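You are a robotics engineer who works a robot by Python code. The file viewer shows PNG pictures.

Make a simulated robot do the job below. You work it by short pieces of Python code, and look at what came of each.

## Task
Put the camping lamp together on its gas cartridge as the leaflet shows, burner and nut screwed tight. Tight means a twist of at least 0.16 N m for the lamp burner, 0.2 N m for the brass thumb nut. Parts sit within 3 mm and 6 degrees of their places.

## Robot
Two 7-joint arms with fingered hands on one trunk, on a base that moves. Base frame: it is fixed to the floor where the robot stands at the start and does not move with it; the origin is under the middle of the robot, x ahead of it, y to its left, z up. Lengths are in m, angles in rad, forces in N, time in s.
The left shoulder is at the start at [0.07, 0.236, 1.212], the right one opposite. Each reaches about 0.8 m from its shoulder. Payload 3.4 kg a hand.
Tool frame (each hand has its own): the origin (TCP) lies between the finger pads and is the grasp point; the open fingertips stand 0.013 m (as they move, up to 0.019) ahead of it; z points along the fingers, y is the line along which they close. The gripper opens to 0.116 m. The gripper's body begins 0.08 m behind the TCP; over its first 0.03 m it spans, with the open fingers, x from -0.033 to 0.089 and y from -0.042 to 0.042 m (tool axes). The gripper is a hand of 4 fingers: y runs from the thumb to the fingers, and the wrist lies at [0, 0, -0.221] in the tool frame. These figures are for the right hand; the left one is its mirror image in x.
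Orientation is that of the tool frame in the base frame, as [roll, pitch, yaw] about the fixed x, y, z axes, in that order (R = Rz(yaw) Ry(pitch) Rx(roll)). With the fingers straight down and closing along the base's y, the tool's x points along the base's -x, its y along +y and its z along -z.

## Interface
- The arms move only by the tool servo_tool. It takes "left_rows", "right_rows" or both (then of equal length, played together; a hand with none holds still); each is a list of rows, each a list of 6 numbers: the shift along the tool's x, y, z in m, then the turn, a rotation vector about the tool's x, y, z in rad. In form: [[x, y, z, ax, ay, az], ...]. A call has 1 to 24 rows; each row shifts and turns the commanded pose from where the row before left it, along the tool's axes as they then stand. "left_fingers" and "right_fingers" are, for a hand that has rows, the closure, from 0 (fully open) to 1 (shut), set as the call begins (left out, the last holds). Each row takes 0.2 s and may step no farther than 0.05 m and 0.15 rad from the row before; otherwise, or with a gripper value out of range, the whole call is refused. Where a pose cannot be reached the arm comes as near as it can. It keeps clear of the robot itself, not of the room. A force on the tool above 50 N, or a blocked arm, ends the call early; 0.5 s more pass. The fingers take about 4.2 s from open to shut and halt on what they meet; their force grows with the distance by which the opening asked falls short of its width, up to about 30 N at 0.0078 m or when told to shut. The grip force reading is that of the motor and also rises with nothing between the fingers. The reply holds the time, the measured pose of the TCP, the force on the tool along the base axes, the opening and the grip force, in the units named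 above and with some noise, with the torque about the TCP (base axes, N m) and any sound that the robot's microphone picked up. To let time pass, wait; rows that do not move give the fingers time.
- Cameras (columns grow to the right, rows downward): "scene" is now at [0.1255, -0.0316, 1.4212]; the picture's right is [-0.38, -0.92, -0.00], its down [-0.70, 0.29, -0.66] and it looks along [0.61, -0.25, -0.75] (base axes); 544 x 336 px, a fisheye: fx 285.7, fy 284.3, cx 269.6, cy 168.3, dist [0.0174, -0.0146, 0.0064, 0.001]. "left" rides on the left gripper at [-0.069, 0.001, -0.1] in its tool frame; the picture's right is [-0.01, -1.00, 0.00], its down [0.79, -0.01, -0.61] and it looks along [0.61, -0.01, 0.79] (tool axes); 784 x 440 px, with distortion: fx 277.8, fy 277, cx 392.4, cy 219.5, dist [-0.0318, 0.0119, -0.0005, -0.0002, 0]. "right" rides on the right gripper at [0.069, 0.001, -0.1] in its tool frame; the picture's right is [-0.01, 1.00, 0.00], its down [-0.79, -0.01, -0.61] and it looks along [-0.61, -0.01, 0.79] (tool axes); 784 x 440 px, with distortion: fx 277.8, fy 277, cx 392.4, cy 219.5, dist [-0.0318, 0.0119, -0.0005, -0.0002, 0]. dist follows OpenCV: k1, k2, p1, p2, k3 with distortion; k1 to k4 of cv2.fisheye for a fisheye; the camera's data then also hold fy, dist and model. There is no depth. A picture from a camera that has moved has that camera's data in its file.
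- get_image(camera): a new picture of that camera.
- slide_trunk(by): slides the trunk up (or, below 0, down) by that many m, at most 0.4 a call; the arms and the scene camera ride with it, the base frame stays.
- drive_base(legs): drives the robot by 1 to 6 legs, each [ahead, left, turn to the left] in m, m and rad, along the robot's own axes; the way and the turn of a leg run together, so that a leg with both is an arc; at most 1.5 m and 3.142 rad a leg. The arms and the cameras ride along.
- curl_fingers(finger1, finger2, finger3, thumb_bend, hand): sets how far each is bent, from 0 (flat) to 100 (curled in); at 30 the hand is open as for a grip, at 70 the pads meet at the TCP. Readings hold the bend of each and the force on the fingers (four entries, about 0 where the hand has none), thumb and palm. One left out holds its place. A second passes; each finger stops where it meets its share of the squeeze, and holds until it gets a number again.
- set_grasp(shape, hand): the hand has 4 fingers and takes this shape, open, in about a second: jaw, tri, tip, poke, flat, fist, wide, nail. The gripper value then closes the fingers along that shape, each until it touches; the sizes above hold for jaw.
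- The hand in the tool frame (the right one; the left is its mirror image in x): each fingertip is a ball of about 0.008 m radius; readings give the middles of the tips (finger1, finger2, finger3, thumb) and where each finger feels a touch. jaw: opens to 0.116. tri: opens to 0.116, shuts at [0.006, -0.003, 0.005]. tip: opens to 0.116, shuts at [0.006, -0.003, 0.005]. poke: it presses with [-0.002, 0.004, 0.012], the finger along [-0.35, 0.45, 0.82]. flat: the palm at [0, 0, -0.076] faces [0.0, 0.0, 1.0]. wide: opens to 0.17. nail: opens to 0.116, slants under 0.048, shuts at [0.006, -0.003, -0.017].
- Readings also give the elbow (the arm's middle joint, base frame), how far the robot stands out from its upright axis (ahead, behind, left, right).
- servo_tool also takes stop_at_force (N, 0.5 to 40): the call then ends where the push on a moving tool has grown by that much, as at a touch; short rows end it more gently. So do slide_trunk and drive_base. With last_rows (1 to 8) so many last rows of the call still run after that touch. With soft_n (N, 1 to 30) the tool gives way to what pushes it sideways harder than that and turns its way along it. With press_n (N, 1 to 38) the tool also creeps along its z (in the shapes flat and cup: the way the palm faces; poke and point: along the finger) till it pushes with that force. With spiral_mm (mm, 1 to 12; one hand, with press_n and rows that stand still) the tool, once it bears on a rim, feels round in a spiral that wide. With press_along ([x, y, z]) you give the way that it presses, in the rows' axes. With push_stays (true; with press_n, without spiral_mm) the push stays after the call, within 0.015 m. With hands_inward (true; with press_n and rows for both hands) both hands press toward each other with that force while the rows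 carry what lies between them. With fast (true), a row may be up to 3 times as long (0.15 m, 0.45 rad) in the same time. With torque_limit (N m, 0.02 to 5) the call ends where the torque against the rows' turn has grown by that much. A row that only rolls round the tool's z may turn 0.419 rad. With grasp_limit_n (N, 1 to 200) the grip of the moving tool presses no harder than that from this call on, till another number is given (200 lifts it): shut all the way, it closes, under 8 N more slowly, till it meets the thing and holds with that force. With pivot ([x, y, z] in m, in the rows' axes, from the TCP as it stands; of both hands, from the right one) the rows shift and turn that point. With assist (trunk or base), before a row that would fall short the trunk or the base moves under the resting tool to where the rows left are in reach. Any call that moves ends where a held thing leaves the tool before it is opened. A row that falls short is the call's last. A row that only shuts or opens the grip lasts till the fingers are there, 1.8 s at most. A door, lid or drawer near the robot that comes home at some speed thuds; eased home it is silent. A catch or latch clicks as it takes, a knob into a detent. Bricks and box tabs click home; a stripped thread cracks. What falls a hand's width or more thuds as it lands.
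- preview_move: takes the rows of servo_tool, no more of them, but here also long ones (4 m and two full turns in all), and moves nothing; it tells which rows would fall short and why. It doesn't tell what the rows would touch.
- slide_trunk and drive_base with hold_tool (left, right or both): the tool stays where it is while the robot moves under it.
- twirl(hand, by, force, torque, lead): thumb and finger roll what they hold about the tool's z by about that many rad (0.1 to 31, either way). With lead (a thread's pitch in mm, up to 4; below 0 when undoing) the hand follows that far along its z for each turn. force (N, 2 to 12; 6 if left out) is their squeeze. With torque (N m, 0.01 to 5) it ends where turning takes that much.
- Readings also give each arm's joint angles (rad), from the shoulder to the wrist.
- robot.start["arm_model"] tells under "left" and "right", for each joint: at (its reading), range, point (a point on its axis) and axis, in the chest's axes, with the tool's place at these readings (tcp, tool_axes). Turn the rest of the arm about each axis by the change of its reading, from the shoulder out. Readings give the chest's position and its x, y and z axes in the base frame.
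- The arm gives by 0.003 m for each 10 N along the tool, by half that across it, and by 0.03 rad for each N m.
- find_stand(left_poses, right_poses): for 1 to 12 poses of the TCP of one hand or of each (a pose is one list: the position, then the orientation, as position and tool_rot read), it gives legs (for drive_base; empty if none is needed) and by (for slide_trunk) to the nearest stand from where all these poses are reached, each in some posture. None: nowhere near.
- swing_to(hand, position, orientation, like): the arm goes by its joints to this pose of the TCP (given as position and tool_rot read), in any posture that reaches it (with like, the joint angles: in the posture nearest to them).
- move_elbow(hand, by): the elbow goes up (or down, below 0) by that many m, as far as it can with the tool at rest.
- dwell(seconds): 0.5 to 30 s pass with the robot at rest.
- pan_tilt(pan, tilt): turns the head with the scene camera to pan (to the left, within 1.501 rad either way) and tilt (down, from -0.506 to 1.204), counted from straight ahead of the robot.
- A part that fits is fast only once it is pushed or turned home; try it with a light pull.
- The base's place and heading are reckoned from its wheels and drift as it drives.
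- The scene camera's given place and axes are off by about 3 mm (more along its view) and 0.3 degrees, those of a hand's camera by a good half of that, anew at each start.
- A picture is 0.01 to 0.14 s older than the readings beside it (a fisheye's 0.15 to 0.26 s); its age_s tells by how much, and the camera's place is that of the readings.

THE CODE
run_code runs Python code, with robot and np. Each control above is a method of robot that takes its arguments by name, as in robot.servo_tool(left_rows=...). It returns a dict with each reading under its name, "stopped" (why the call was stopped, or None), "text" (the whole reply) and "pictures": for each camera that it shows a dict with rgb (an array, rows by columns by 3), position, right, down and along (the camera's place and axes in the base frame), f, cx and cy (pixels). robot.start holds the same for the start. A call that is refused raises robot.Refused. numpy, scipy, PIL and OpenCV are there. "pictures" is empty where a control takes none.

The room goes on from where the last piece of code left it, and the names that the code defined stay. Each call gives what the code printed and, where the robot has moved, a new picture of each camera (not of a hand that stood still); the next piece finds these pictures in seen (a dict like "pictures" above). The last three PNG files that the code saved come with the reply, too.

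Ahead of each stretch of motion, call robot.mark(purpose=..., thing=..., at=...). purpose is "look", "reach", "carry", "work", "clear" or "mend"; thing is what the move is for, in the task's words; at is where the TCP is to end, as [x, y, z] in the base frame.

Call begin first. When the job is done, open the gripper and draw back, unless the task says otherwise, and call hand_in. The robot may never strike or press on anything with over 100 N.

Request:
begin()

```text
The code runs in /workdir/runs/start0.
time_s: 0.0
left_position: [0.4112, -0.0141, 1.1555]
left_tool_rot: [3.139, 0.0, 3.141]
left_contact_force: [0.5, 0.7, 0.0]
left_wrist_torque: [0.01, 0.0, -0.04]
left_finger_gap: 0.1158
left_grip_force: 0.1
left_shape: jaw
left_bend: [30.0, 30.0, 30.0, 30.0]
left_finger forces: [0.1, 0.0, 0.0, 0.0, 0.0, 0.1]
left_fingertips: [[-0.0191, 0.0662, 0.0048], [0.0195, 0.0662, 0.0051], [0.0189, -0.0658, 0.0055], [-0.0186, -0.0664, 0.0048]]
left_joint angles: [1.754, 0.199, -1.262, 1.559, -1.388, 1.913, -0.154]
left_elbow: [0.3358, 0.2603, 1.2692]
right_position: [0.3659, -0.3314, 1.1074]
right_tool_rot: [3.14, -0.001, 3.141]
right_contact_force: [0.5, 0.2, 1.4]
right_wrist_torque: [-0.03, 0.03, 0.01]
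right_finger_gap: 0.1158
right_grip_force: 0.0
right_shape: jaw
right_bend: [30.0, 30.0, 30.0, 30.0]
right_finger forces: [0.0, 0.0, 0.1, 0.0, 0.0, 0.0]
right_fingertips: [[0.0182, 0.0665, 0.0045], [-0.0192, 0.0661, 0.0053], [-0.0187, -0.0654, 0.0064], [0.019, -0.0663, 0.0044]]
right_joint angles: [0.003, 2.007, 0.222, 2.138, -1.087, 1.513, 2.173]
right_elbow: [0.0977, -0.4797, 1.334]
trunk travel left (down, up): [-0.719, 0.221]
robot x, y, heading: [-0.0013, 0.0006, -0.001]
stands out: [0.507, 0.263, 0.327, 0.56]
chest position: [0.0018, -0.0014, 1.2115]
chest axes: [[1.0, 0.0, -0.0023], [0.0, 1.0, 0.0013], [0.0023, -0.0013, 1.0]]
head pan, tilt: [-0.391, 0.852]
at 0 s; pictures: scene, right, left
```

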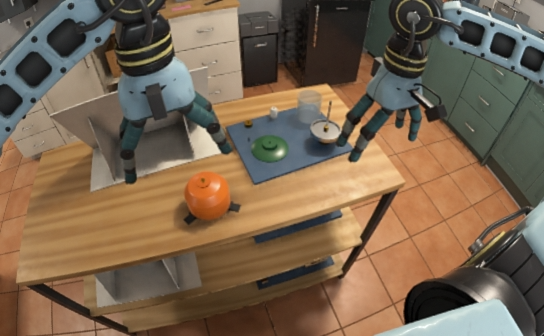

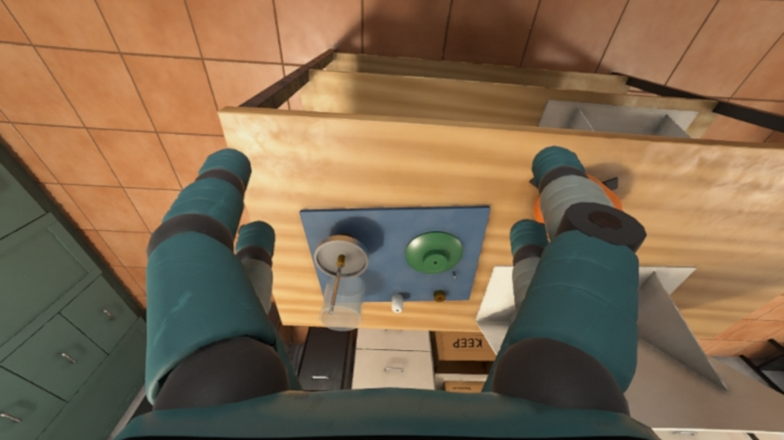

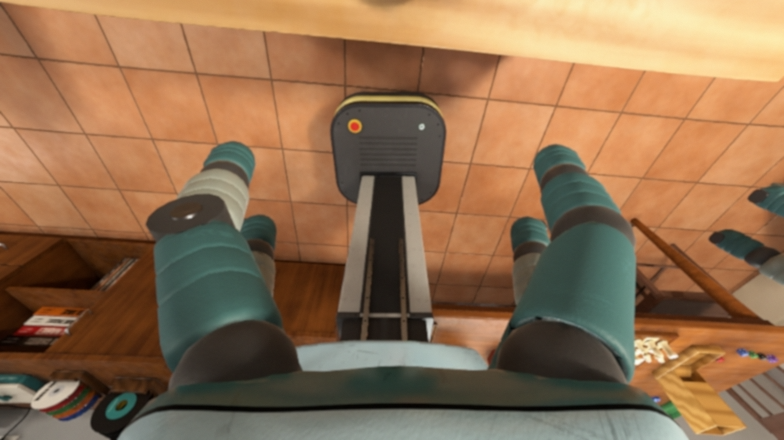

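```python
from PIL import Image
import cv2, json
s=robot.start
print(s.keys())
for k,p in s['pictures'].items():
    print(k,{kk:(vv if kk!='rgb' else vv.shape) for kk,vv in p.items()})
print(s['arm_model'])
def save(p,name,box=None,z=1):
    im=Image.fromarray(p['rgb'] if isinstance(p,dict) else p)
    if box: im=im.crop(box)
    im=im.resize((int(im.width*z),int(im.height*z)),Image.LANCZOS)
    im.save(name)
save(s['pictures']['scene'],'a.png',None,3)
save(s['pictures']['right'],'b.png',(280,180,520,350),6)
```

```text
dict_keys(['stopped', 'text', 'time_s', 'left_position', 'left_tool_rot', 'left_contact_force', 'left_wrist_torque', 'left_finger_gap', 'left_grip_force', 'left_shape', 'left_bend', 'left_finger forces', 'left_fingertips', 'left_joint angles', 'left_elbow', 'right_position', 'right_tool_rot', 'right_contact_force', 'right_wrist_torque', 'right_finger_gap', 'right_grip_force', 'right_shape', 'right_bend', 'right_finger forces', 'right_fingertips', 'right_joint angles', 'right_elbow', 'trunk travel left (down, up)', 'robot x, y, heading', 'stands out', 'chest position', 'chest axes', 'head pan, tilt', 'pictures', 'arm_model'])
scene {'position': array([ 0.1255, -0.0316,  1.4212]), 'right': array([-3.806e-01, -9.247e-01, -3.000e-04]), 'down': array([-0.6974,  0.2873, -0.6565]), 'along': array([ 0.6072, -0.2497, -0.7543]), 'f': 285.7, 'cx': 269.6, 'cy': 168.3, 'fy': 284.3, 'dist': array([ 0.0174, -0.0146,  0.0064,  0.001 ]), 'model': 'fisheye', 'age_s': 0.18, 'rgb': (336, 544, 3)}
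right {'position': array([ 0.2959, -0.3331,  1.2083]), 'right': array([0.0115, 1.    , 0.0013]), 'down': array([ 0.7956, -0.01  ,  0.6057]), 'along': array([ 0.6057, -0.006 , -0.7957]), 'f': 277.8, 'cx': 392.4, 'cy': 219.5, 'fy': 277.0, 'dist': array([-0.0318,  0.0119, -0.0005, -0.0002,  0.    ]), 'model': 'radial', 'age_s': 0.026, 'rgb': (440, 784, 3)}
left {'position': array([ 0.4801, -0.0143,  1.2534]), 'right': array([ 0.0089, -1.    , -0.0019]), 'down': array([-0.7944, -0.0083,  0.6073]), 'along': array([-0.6073, -0.0039, -0.7945]), 'f': 277.8, 'cx': 392.4, 'cy': 219.5, 'fy': 277.0, 'dist': array([-0.0318,  0.0119, -0.0005, -0.0002,  0.    ]), 'model': 'radial', 'age_s': 0.031, 'rgb': (440, 784, 3)}
{'left': {'at': [1.75336, 0.19914, -1.26135, 1.55788, -1.38754, 1.9134, -0.15272], 'range': [[-1.15192, 2.96706], [-0.40143, 2.56563], [-2.56563, 2.56563], [0.03491, 2.51327], [-2.86234, 2.86234], [-2.00713, 2.00713], [-3.00197, 3.00197]], 'point': [[0.0672, 0.1708, 0.0], [0.0672, 0.2377, -0.0001], [0.1462, 0.2539, 0.0147], [0.3344, 0.2651, 0.0588], [0.3757, 0.1807, 0.0966], [0.405, -0.0113, 0.1662], [0.4052, -0.0114, 0.1112]], 'axis': [[0.0, -1.0, 0.0013], [-0.1839, 0.0013, 0.9829], [-0.9635, -0.1981, -0.18], [0.2344, -0.2997, -0.9248], [-0.1416, 0.9306, -0.3375], [0.9884, 0.152, 0.0042], [-0.0044, 0.001, 1.0]], 'slides': [False, False, False, False, False, False, False], 'tcp': [0.4059, -0.0115, -0.0552], 'tool_axes': [[-1.0, 0.0002, -0.0044], [0.0003, 1.0, -0.001], [0.0044, -0.001, -1.0]]}, 'right': {'at': [0.00314, 2.00626, 0.22096, 2.13785, -1.08821, 1.51337, 2.17276], 'range': [[-1.15192, 2.96706], [-0.40143, 2.56563], [-2.56563, 2.56563], [0.03491, 2.51327], [-2.86234, 2.86234], [-2.00713, 2.00713], [-3.00197, 3.00197]], 'point': [[0.0672, -0.1676, 0.0005], [0.0672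, -0.2345, 0.0006], [0.067, -0.3088, 0.0353], [0.0945, -0.4796, 0.1221], [0.1894, -0.4453, 0.1301], [0.3593, -0.3287, 0.1187], [0.3595, -0.3288, 0.0637]], 'axis': [[0.0, -1.0, 0.0013], [-1.0, 0.0, -0.0055], [-0.0023, -0.9061, 0.423], [-0.2241, 0.4128, 0.8829], [0.8233, 0.5649, -0.0552], [-0.566, 0.8244, -0.0034], [0.0037, -0.0016, -1.0]], 'slides': [False, False, False, False, False, False, False], 'tcp': [0.3601, -0.329, -0.1027], 'tool_axes': [[-1.0, 0.0003, -0.0037], [0.0003, 1.0, -0.0016], [0.0037, -0.0016, -1.0]]}}
at 0 s; pictures: a.png, b.png
```

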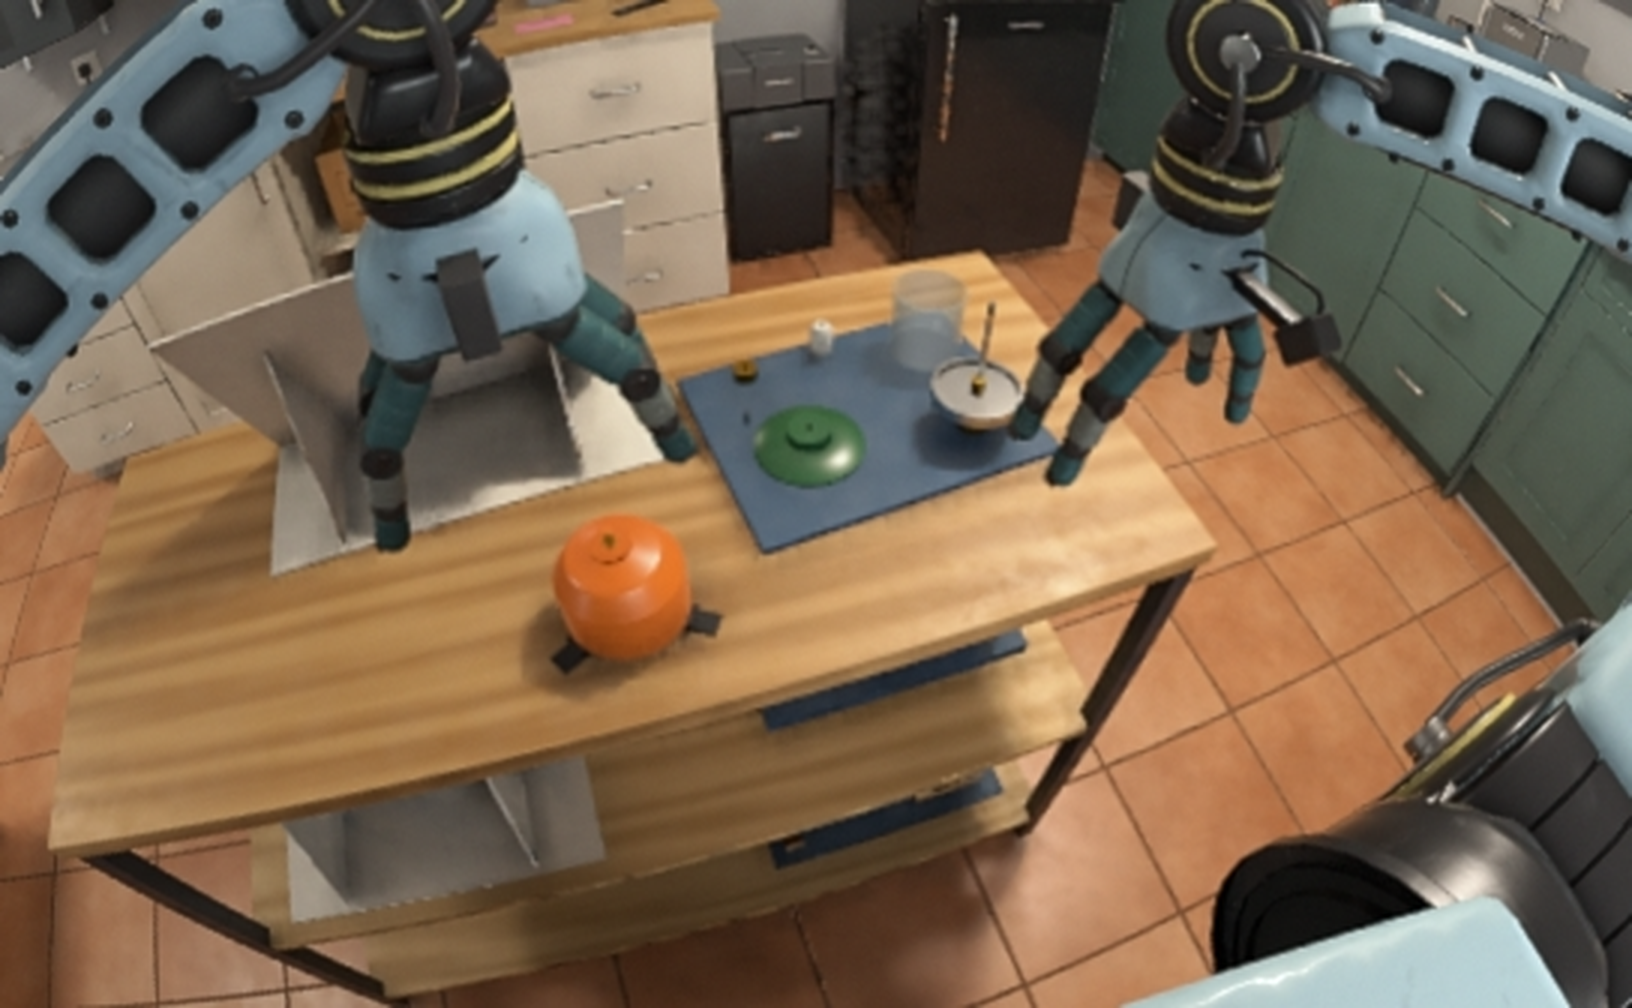

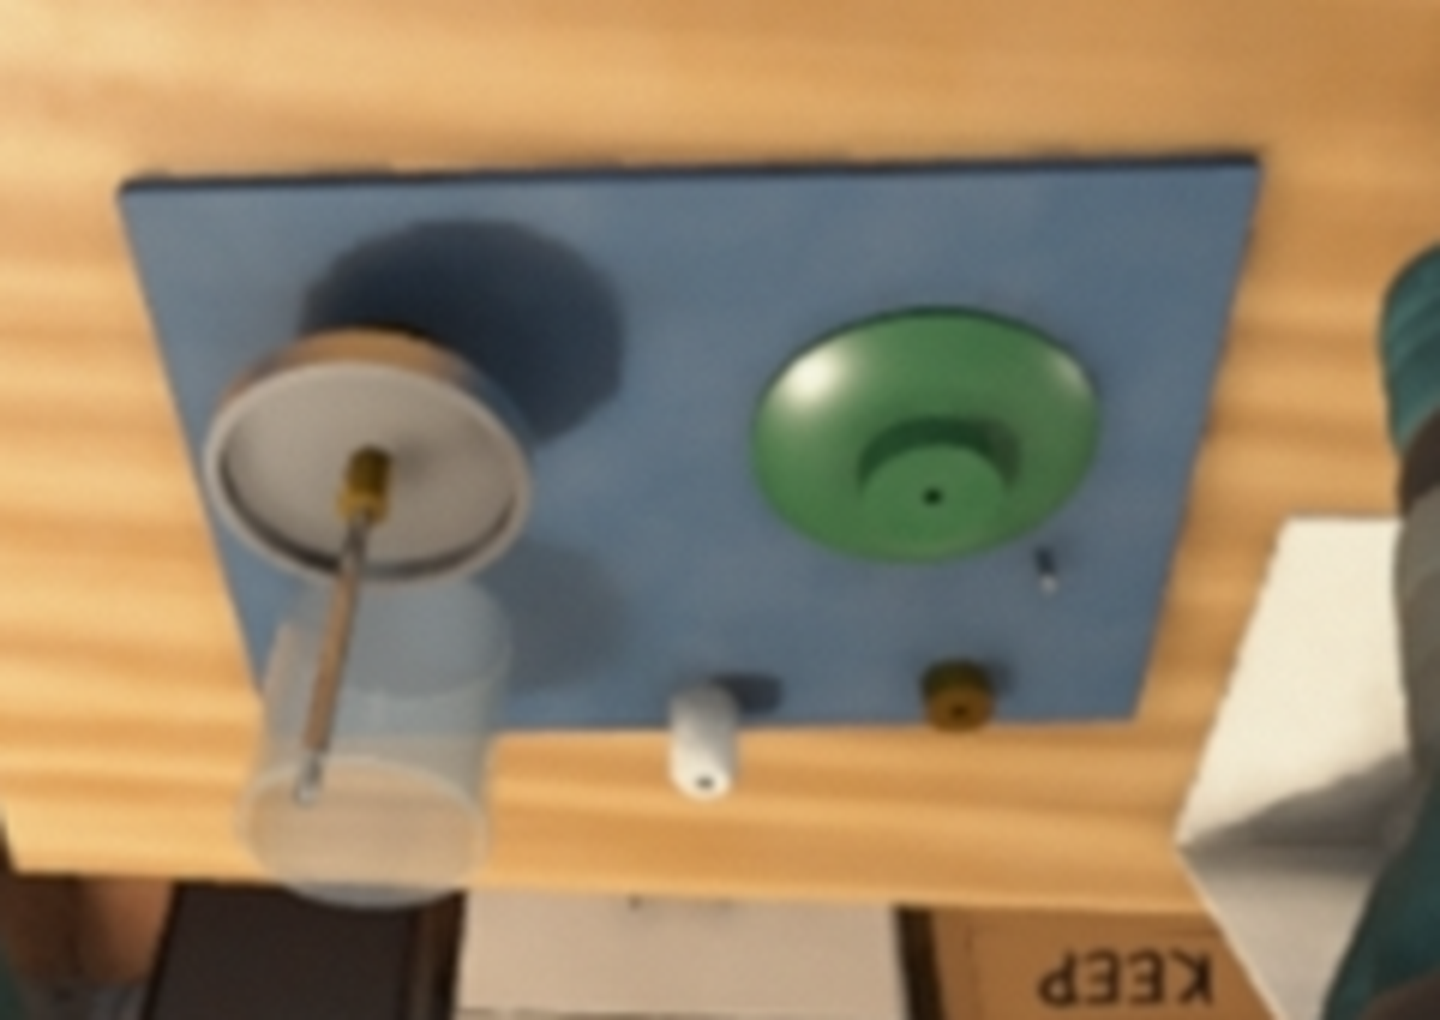

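```python
from scipy.spatial.transform import Rotation as Rot
np.set_printoptions(precision=4,suppress=True,linewidth=160)
def Kof(p): return np.array([[p['f'],0,p['cx']],[0,p['fy'],p['cy']],[0,0,1.]])
def Rc(p):
    M=np.stack([p['right'],p['down'],p['along']],1); U,_,Vt=np.linalg.svd(M); return U@Vt
def ray(p,uv):
    pts=np.array(uv,float).reshape(-1,1,2)
    if p['model']=='fisheye': n=cv2.fisheye.undistortPoints(pts,Kof(p),np.array(p['dist'],float))
    else: n=cv2.undistortPointsIter(pts,Kof(p),np.array(p['dist'],float),None,None,(3,100,1e-9))
    n=n.reshape(-1,2); d=np.c_[n,np.ones(len(n))]@Rc(p).T
    d/=np.linalg.norm(d,axis=1)[:,None]
    return d if np.ndim(uv)>1 else d[0]
def proj(p,X):
    X1=np.atleast_2d(X).astype(float); c=(X1-p['position'])@Rc(p)
    if p['model']=='fisheye': uv,_=cv2.fisheye.projectPoints(c.reshape(-1,1,3),np.zeros(3),np.zeros(3),Kof(p),np.array(p['dist'],float))
    else: uv,_=cv2.projectPoints(c.reshape(-1,1,3),np.zeros(3),np.zeros(3),Kof(p),np.array(p['dist'],float))
    uv=uv.reshape(-1,2); return uv if np.ndim(X)>1 else uv[0]
def onz(p,uv,z):
    d=ray(p,uv); t=(z-p['position'][2])/d[...,2]; return p['position']+d*np.asarray(t)[...,None]
def tri(*obs):
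    A=np.zeros((3,3));b=np.zeros(3)
    for p,uv in obs:
        d=ray(p,uv);M=np.eye(3)-np.outer(d,d);A+=M;b+=M@p['position']
    X=np.linalg.solve(A,b)
    return X,[round(float(np.linalg.norm(proj(p,X)-uv)),2) for p,uv in obs]
S0=s['pictures']['scene'];R0=s['pictures']['right'];L0=s['pictures']['left']
a=lambda x,y:((x+.5)/3-.5,(y+.5)/3-.5)
b=lambda x,y:(280+(x+.5)/6-.5,180+(y+.5)/6-.5)
for n,u,v in [('mat nl',(763,549),(1260,166)),('mat fl',(679,382),(1137,718)),('cap hole',(809,428),(933,496)),('nut',(745,366),(958,711)),('mantle',(822,324),(705,782)),('rodtop',(991,305),(305,797)),('brass top',(979,381),(362,503)),]:
    print(n,*tri((S0,a(*u)),(R0,b(*v))))
print('tab nr',*tri((S0,a(1213,545)),(R0,(219,111))))
print('tab fr',*tri((S0,a(982,252)),(R0,(282,325))))
print('board top r',ray(S0,a(622,202)),ray(S0,a(152,347)))
```

```text
mat nl [ 0.5684 -0.1709  0.8256] [1.6, 2.49]
mat fl [ 0.8205 -0.1661  0.8237] [0.75, 1.1]
cap hole [ 0.6757 -0.2577  0.8478] [1.1, 1.72]
nut [ 0.8046 -0.2364  0.8332] [1.2, 1.81]
mantle [ 0.8146 -0.3294  0.8556] [1.22, 1.95]
rodtop [ 0.6547 -0.4295  0.9661] [0.45, 0.89]
brass top [ 0.6495 -0.4282  0.8742] [1.2, 2.08]
tab nr [ 0.3994 -0.5515  0.845 ] [2.03, 5.49]
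tab fr [ 0.9814 -0.6441  0.7852] [0.57, 1.0]
board top r [ 0.8766 -0.1312 -0.4629] [ 0.8073  0.4102 -0.4243]
at 0 s; pictures: none, as the robot has not moved
```

```python
zt=0.818
for n,u in [('base nl',(272,573)),('base nr',(668,458)),('base fl',(278,452)),('rib l foot',(345,540)),('rib r foot',(581,472)),('tab nl',(52,848)),('tab nr',(1213,545)),('tab fr',(982,252)),('tab fl',(127,458)),('foot1',(560,663)),('foot2',(719,626))]:
    print(n,onz(S0,a(*u),zt))
for n,u in [('base nr',(494,266)),('base fr',(476,321)),('base nl',(695,268)),('tab nr',(219,111))]:
    print(n,onz(R0,u,zt))
for z in [.88,.9,.92,.94]: print('valve',onz(S0,a(609,541),z))
for z in [1.0,1.05,1.1,1.15]: print('top',onz(S0,a(622,202),z),onz(S0,a(152,347),z))
save(R0,'b.png',(460,220,784,440),4)
save(S0,'a.png',(30,40,260,220),6)
save(S0,'c.png',(60,190,380,336),5)
```

```text
base nl [0.7327 0.2978 0.818 ]
base nr [ 0.7231 -0.1254  0.818 ]
base fl [0.9181 0.2989 0.818 ]
rib l foot [0.7453 0.2132 0.818 ]
rib r foot [ 0.7387 -0.0388  0.818 ]
tab nl [0.4903 0.5638 0.818 ]
tab nr [ 0.4166 -0.5715  0.818 ]
tab fr [ 0.9407 -0.6153  0.818 ]
tab fl [1.0149 0.5371 0.818 ]
foot1 [0.5293 0.027  0.818 ]
foot2 [ 0.516  -0.1098  0.818 ]
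base nr [ 0.7151 -0.1303  0.818 ]
base fr [ 0.9123 -0.1327  0.818 ]
base nl [0.7295 0.2967 0.818 ]
tab nr [ 0.4023 -0.572   0.818 ]
valve [ 0.5885 -0.0434  0.88  ]
valve [ 0.5714 -0.043   0.9   ]
valve [ 0.5543 -0.0425  0.92  ]
valve [ 0.5372 -0.0421  0.94  ]
top [ 0.9231 -0.1509  1.    ] [0.9269 0.3756 1.    ]
top [ 0.8284 -0.1368  1.05  ] [0.8318 0.3273 1.05  ]
top [ 0.7338 -0.1226  1.1   ] [0.7367 0.2789 1.1   ]
top [ 0.6391 -0.1084  1.15  ] [0.6415 0.2306 1.15  ]
at 0 s; pictures: b.png, a.png, c.png
```

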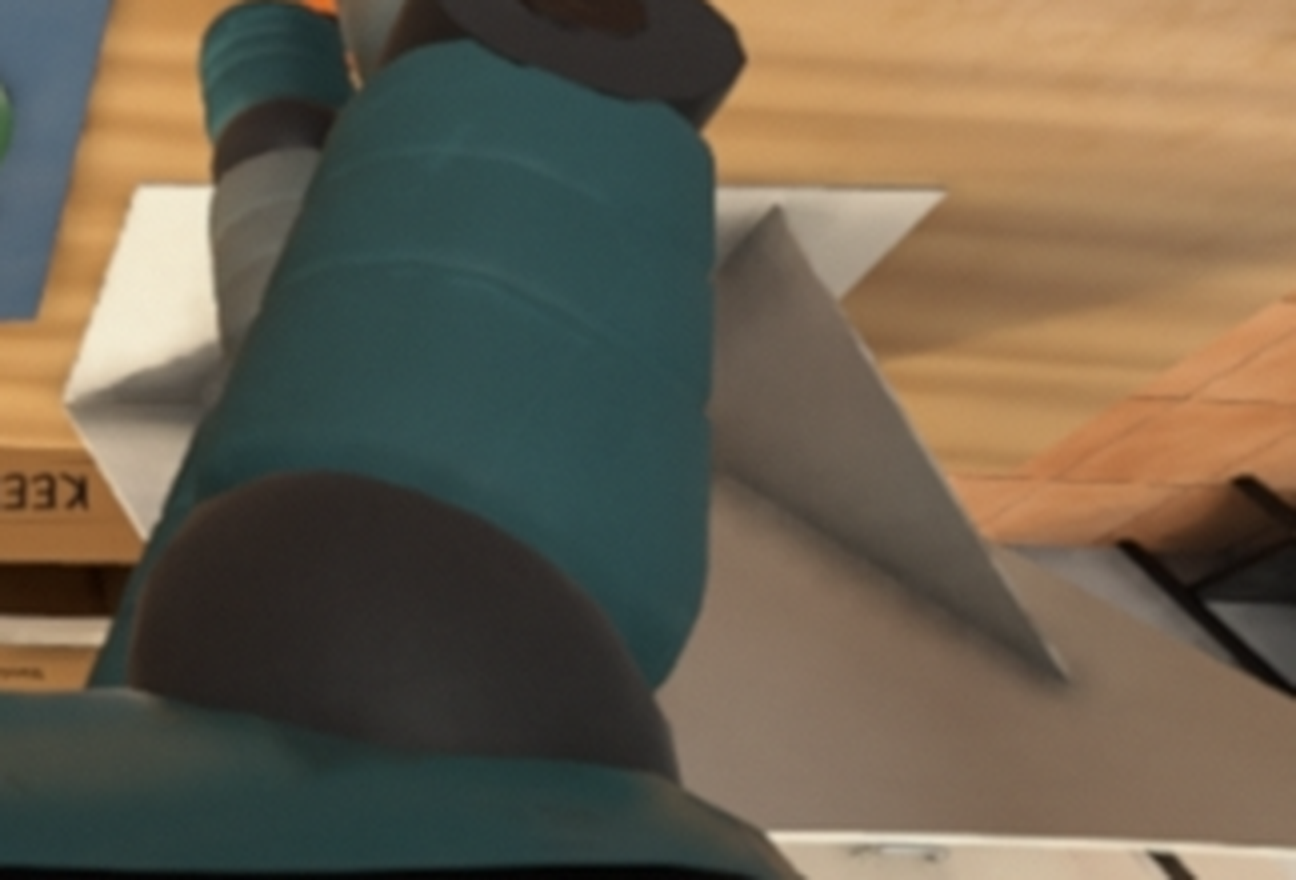

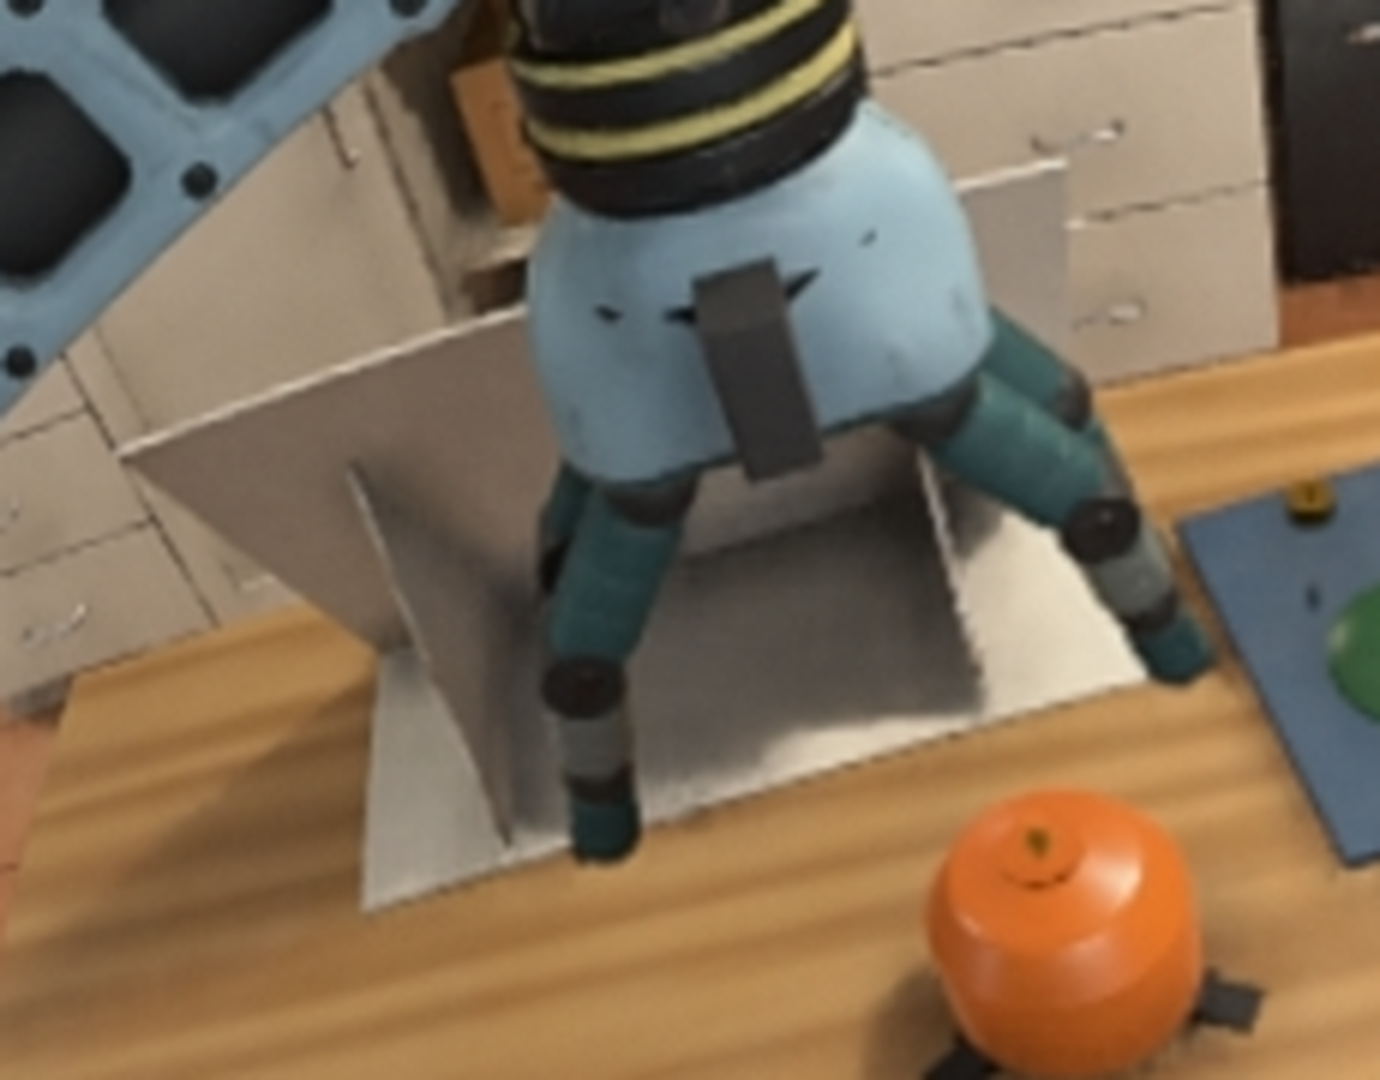

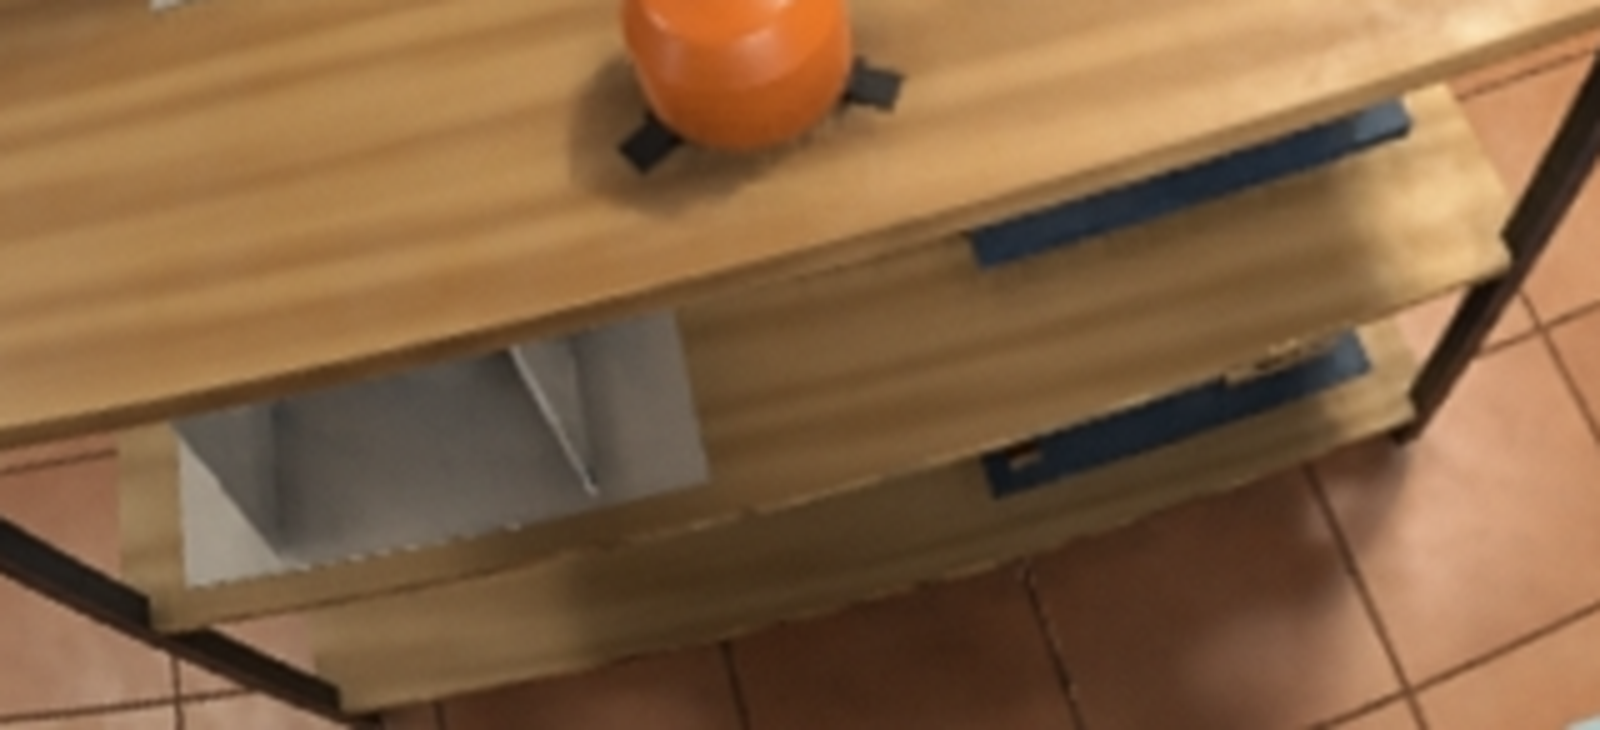

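```python
save(L0,'a.png',(280,0,520,360),3)
for z in [0,0.1,0.2,0.3]:
    print(z,onz(L0,[(388,93),(332,125),(446,125)],z))
print('table edge',onz(L0,[(130,24),(400,41),(700,77)],zt),onz(L0,[(130,24),(400,41),(700,77)],zt-0.03))
c=lambda x,y:(60+(x+.5)/5-.5,190+(y+.5)/5-.5)
for z in [0.1,0.15,0.2,.4,.45,.5]:
    print(z,'mid',onz(S0,[c(160,632),c(1510,265)],z).ravel(),'low',onz(S0,[c(345,715),c(1415,420)],z).ravel())
print(onz(S0,[c(1403,445)],0))
dn=[np.pi,0,np.pi]
print(robot.find_stand(right_poses=[[0.815,-0.33,0.845]+dn,[0.805,-0.236,0.835]+dn,[0.555,-0.042,1.1]+dn,[0.555,-0.042,0.95]+dn,[0.78,-0.44,0.88]+dn]))
print(robot.find_stand(left_poses=[[0.95,0.08,1.15]+dn]))
print(robot.find_stand(left_poses=[[0.85,0.08,1.15]+dn]))
print(robot.find_stand(left_poses=[[0.8,0.08,1.15]+dn]))
```

```text
0 [[ 0.1968  0.0041  0.    ]
 [ 0.0585  0.2575  0.    ]
 [ 0.0634 -0.2579  0.    ]]
0.1 [[ 0.2194  0.0027  0.1   ]
 [ 0.0922  0.2358  0.1   ]
 [ 0.0967 -0.2384  0.1   ]]
0.2 [[ 0.242   0.0012  0.2   ]
 [ 0.1258  0.2141  0.2   ]
 [ 0.1299 -0.219   0.2   ]]
0.3 [[ 0.2646 -0.0003  0.3   ]
 [ 0.1594  0.1924  0.3   ]
 [ 0.1631 -0.1996  0.3   ]]
table edge [[ 0.4644  0.3276  0.818 ]
 [ 0.4473 -0.0239  0.818 ]
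 [ 0.4096 -0.4557  0.818 ]] [[ 0.4633  0.3512  0.788 ]
 [ 0.445  -0.0246  0.788 ]
 [ 0.4048 -0.4861  0.788 ]]
0.1 mid [ 0.6205  0.7236  0.1     0.5271 -0.7168  0.1   ] low [ 0.4933  0.5309  0.1     0.4209 -0.5377  0.1   ]
0.15 mid [ 0.6018  0.695   0.15    0.5119 -0.6908  0.15  ] low [ 0.4793  0.5096  0.15    0.4097 -0.5185  0.15  ]
0.2 mid [ 0.5831  0.6665  0.2     0.4967 -0.6649  0.2   ] low [ 0.4654  0.4883  0.2     0.3985 -0.4994  0.2   ]
0.4 mid [ 0.5081  0.5521  0.4     0.4359 -0.5612  0.4   ] low [ 0.4097  0.4032  0.4     0.3538 -0.4228  0.4   ]
0.45 mid [ 0.4894  0.5236  0.45    0.4207 -0.5353  0.45  ] low [ 0.3958  0.3819  0.45    0.3426 -0.4036  0.45  ]
0.5 mid [ 0.4707  0.495   0.5     0.4055 -0.5093  0.5   ] low [ 0.3819  0.3606  0.5     0.3314 -0.3845  0.5   ]
[[ 0.424  -0.5506  0.    ]]
{'stopped': None, 'text': 'legs: [[0.15, -0.15, 0.0], [0.0, 0.0, 1.047]]\nby: 0.0', 'legs': [[0.15, -0.15, 0.0], [0.0, 0.0, 1.047]], 'by': 0.0, 'pictures': {}}
{'stopped': None, 'text': 'legs: [[1.2, -0.6, 0.0], [0.0, 0.0, 0.524]]\nby: 0.1', 'legs': [[1.2, -0.6, 0.0], [0.0, 0.0, 0.524]], 'by': 0.1, 'pictures': {}}
{'stopped': None, 'text': 'legs: [[0.15, 0.0, 0.0], [0.0, 0.0, -1.047]]\nby: 0.1', 'legs': [[0.15, 0.0, 0.0], [0.0, 0.0, -1.047]], 'by': 0.1, 'pictures': {}}
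{'stopped': None, 'text': 'legs: [[0.15, -0.075, 0.0], [0.0, 0.0, -0.524]]\nby: 0.1', 'legs': [[0.15, -0.075, 0.0], [0.0, 0.0, -0.524]], 'by': 0.1, 'pictures': {}}
at 0 s; pictures: scene, a.png
```

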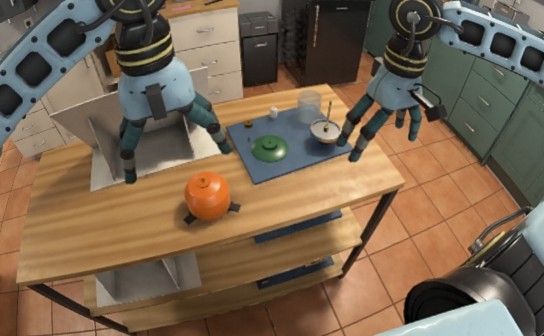

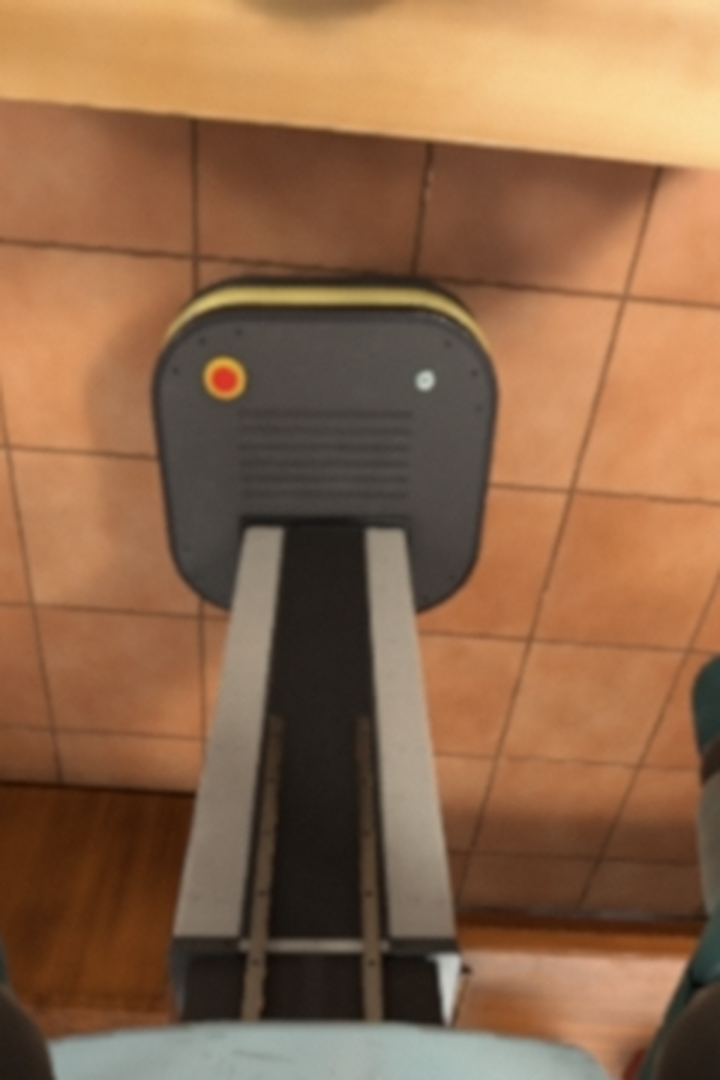

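```python
def avg(cam,n=6):
    ps=[robot.get_image(camera=cam)['pictures'][cam] for _ in range(n)]
    p=dict(ps[-1]); p['rgb']=np.mean([q['rgb'].astype(float) for q in ps],0).round().astype(np.uint8)
    for k in ['position','right','down','along']: p[k]=np.mean([q[k] for q in ps],0)
    return p
S0a=avg('scene');R0a=avg('right')
for z in [1.06,1.08,1.1]: print(z,onz(R0,(710,429.5),z),onz(S0,a(330,282),z))
last=dict(s)
def upd(r,show=True):
    global last
    last.update({k:v for k,v in r.items() if k not in('pictures',)})
    if show: brief(r)
    return r
def brief(r):
    print('t',r.get('time_s'),'stopped:',r['stopped'], {k:r[k] for k in r if k not in s and k!='pictures'})
    for h in('left','right'):
        if h+'_position' in r:
            print(' ',h[0].upper(),np.array(r[h+'_position']),np.array(r[h+'_tool_rot']),'F',r[h+'_contact_force'],'T',r[h+'_wrist_torque'],'gap',r[h+'_finger_gap'],'grip',r[h+'_grip_force'],'ff',r[h+'_finger forces'],'q',r[h+'_joint angles'])
def pose(h): return np.array(last[h+'_position'],float),Rot.from_euler('xyz',last[h+'_tool_rot'])
def arc(x,y,th):
    x0,y0,t0=last['robot x, y, heading']; d=np.array([x-x0,y-y0]); ph=th-t0
    an=-(t0+ph/2); k=1 if abs(ph)<1e-6 else (ph/2)/np.sin(ph/2)
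    v=k*np.array([[np.cos(an),-np.sin(an)],[np.sin(an),np.cos(an)]])@d
    return [[float(v[0]),float(v[1]),float(ph)]]
legs=arc(0.145,-0.04,-0.87);print(legs)
robot.mark(purpose='look',thing='leaflet',at=[0.92,0.085,1.15])
r=upd(robot.drive_base(legs=legs))
print(r['text'])
```

```text
1.06 [0.8574 0.1904 1.06  ] [0.8129 0.1343 1.06  ]
1.08 [0.7816 0.1198 1.08  ] [0.7748 0.1251 1.08  ]
1.1 [0.7059 0.0492 1.1   ] [0.7367 0.1159 1.1   ]
[[0.15459039759105772, 0.02570966070401173, -0.869]]
t 3.0 stopped: None {}
  L [ 0.4085 -0.3564  1.1549] [ 3.137 -0.002  2.293] F [0.5, 0.6, -1.0] T [-0.02, -0.01, 0.03] gap 0.1158 grip 0.1 ff [0.0, 0.0, 0.0, 0.0, 0.0, 0.0] q [1.754, 0.197, -1.262, 1.555, -1.388, 1.915, -0.154]
  R [ 0.1404 -0.5327  1.1072] [ 3.141 -0.001  2.293] F [0.7, 0.1, -0.6] T [-0.01, -0.01, 0.0] gap 0.1158 grip 0.0 ff [0.0, 0.1, 0.0, 0.1, 0.0, 0.0] q [0.002, 2.007, 0.222, 2.136, -1.087, 1.513, 2.173]
time_s: 3.0
left_position: [0.4085, -0.3564, 1.1549]
left_tool_rot: [3.137, -0.002, 2.293]
left_contact_force: [0.5, 0.6, -1.0]
left_wrist_torque: [-0.02, -0.01, 0.03]
left_finger_gap: 0.1158
left_grip_force: 0.1
left_shape: jaw
left_bend: [30.0, 30.0, 30.0, 30.0]
left_finger forces: [0.0, 0.0, 0.0, 0.0, 0.0, 0.0]
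left_fingertips: [[-0.0191, 0.0662, 0.0048], [0.0195, 0.0662, 0.0051], [0.0189, -0.0658, 0.0055], [-0.0186, -0.0664, 0.0048]]
left_joint angles: [1.754, 0.197, -1.262, 1.555, -1.388, 1.915, -0.154]
left_elbow: [0.5642, -0.1149, 1.2731]
right_position: [0.1404, -0.5327, 1.1072]
right_tool_rot: [3.141, -0.001, 2.293]
right_contact_force: [0.7, 0.1, -0.6]
right_wrist_torque: [-0.01, -0.01, 0.0]
right_finger_gap: 0.1158
right_grip_force: 0.0
right_shape: jaw
right_bend: [30.0, 30.0, 30.0, 30.0]
right_finger forces: [0.0, 0.1, 0.0, 0.1, 0.0, 0.0]
right_fingertips: [[0.0182, 0.0665, 0.0045], [-0.0192, 0.0661, 0.0053], [-0.0187, -0.0654, 0.0064], [0.019, -0.0663, 0.0044]]
right_joint angles: [0.002, 2.007, 0.222, 2.136, -1.087, 1.513, 2.173]
right_elbow: [-0.149, -0.4299, 1.3343]
trunk travel left (down, up): [-0.719, 0.221]
robot x, y, heading: [0.1464, -0.0406, -0.843]
stands out: [0.507, 0.263, 0.326, 0.56]
chest position: [0.1463, -0.0426, 1.2126]
chest axes: [[0.6622, -0.7493, -0.0025], [0.7493, 0.6622, 0.0016], [0.0004, -0.0029, 1.0]]
head pan, tilt: [-0.391, 0.852]
at 3 s; pictures: scene, right, left
```

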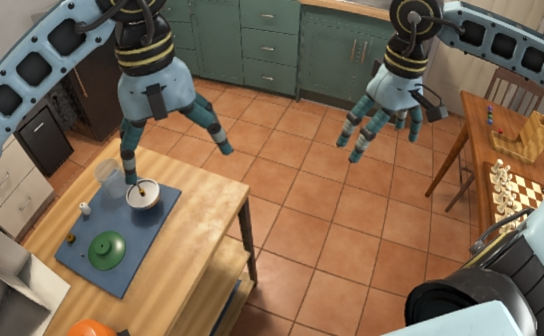

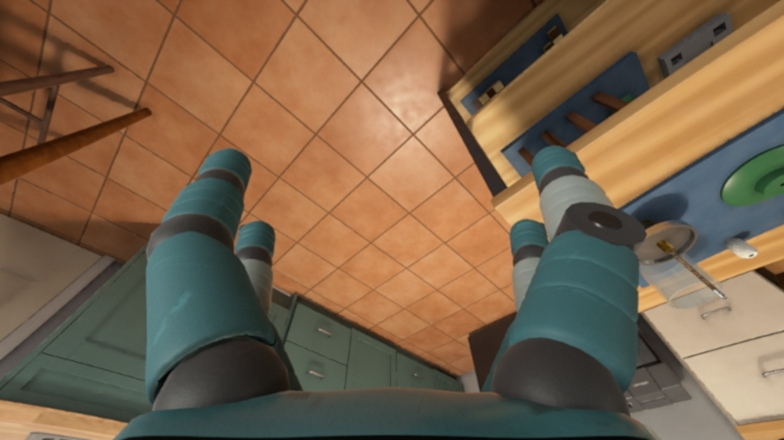

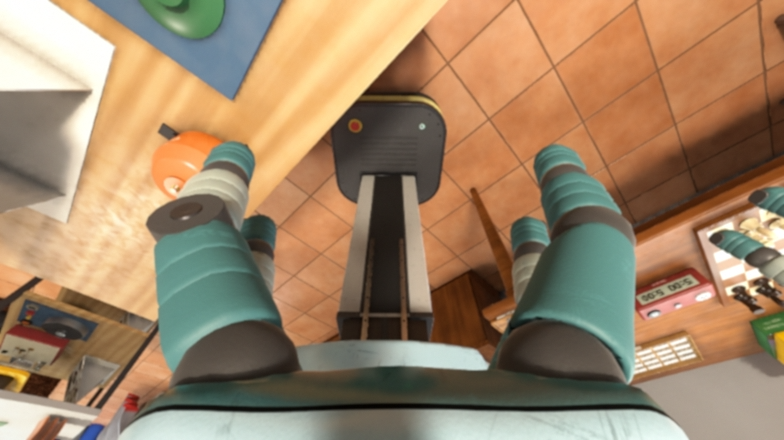

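```python
S1=avg('scene');R1=avg('right');L1=avg('left')
from scipy.spatial.transform import Slerp
from scipy.interpolate import PchipInterpolator
def RD(yaw=0,tilt=0):
    # fingers down; yaw about z; tilt>0: fingers lean toward the (yawed) +x
    return Rot.from_euler('z',yaw)*Rot.from_euler('y',-tilt)*Rot.from_euler('xyz',[np.pi,0,np.pi])
def torows(p0,r0,poses):
    rows=[]
    for p,r in poses:
        rows.append([float(x) for x in np.r_[r0.inv().apply(np.array(p)-p0),(r0.inv()*r).as_rotvec()]]); p0,r0=np.array(p),r
    return rows
def path(p0,r0,wps,step=0.04,rstep=0.13,n=None,ease=True):
    P=np.array([p0]+[w[0] for w in wps],float); Rs=Rot.concatenate([r0]+[w[1] for w in wps])
    d=[max(np.linalg.norm(P[i+1]-P[i])/step,(Rs[i].inv()*Rs[i+1]).magnitude()/rstep,1e-4) for i in range(len(wps))]
    t=np.r_[0,np.cumsum(d)]; f=PchipInterpolator(t,P); sl=Slerp(t,Rs)
    tt=np.linspace(0,t[-1],400); PP=f(tt); RR=sl(tt)
    c=np.r_[0,np.cumsum(np.maximum(np.maximum(np.linalg.norm(np.diff(PP,axis=0),axis=1)/step,(RR[:-1].inv()*RR[1:]).magnitude()/rstep),1e-9))]
    if n is None: n=max(1,int(np.ceil(c[-1]+(1.0 if ease and c[-1]>1 else 0))))
    w=np.ones(n)
    if ease and n>2: w[0]=w[-1]=0.5
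    u=np.interp(np.cumsum(w)/w.sum()*c[-1],c,tt)
    return [(f(x),sl(min(x,t[-1]))) for x in u]
def rows_to(h,wps,**k):
    p0,r0=pose(h); return torows(p0,r0,path(p0,r0,wps,**k))
for x in [0.92,0.9]:
    rows=rows_to('left',[([0.72,-0.13,1.16],RD(-0.35)),([x,0.085,1.14],RD(0,0.0))],step=0.045)
    print(len(rows),robot.preview_move(left_rows=rows)['text'])
save(R1,'a.png',(620,130,784,330),6)
save(S1,'b.png',(40,140,200,310),7)
```

```text
17 every row is in reach
left fingertips at the last pose, as now bent (base frame): [[0.939, 0.153, 1.133], [0.901, 0.153, 1.134], [0.901, 0.021, 1.134], [0.939, 0.021, 1.134]]
16 every row is in reach
left fingertips at the last pose, as now bent (base frame): [[0.918, 0.153, 1.134], [0.88, 0.153, 1.134], [0.881, 0.021, 1.134], [0.919, 0.021, 1.134]]
at 3 s; pictures: scene, a.png, b.png
```

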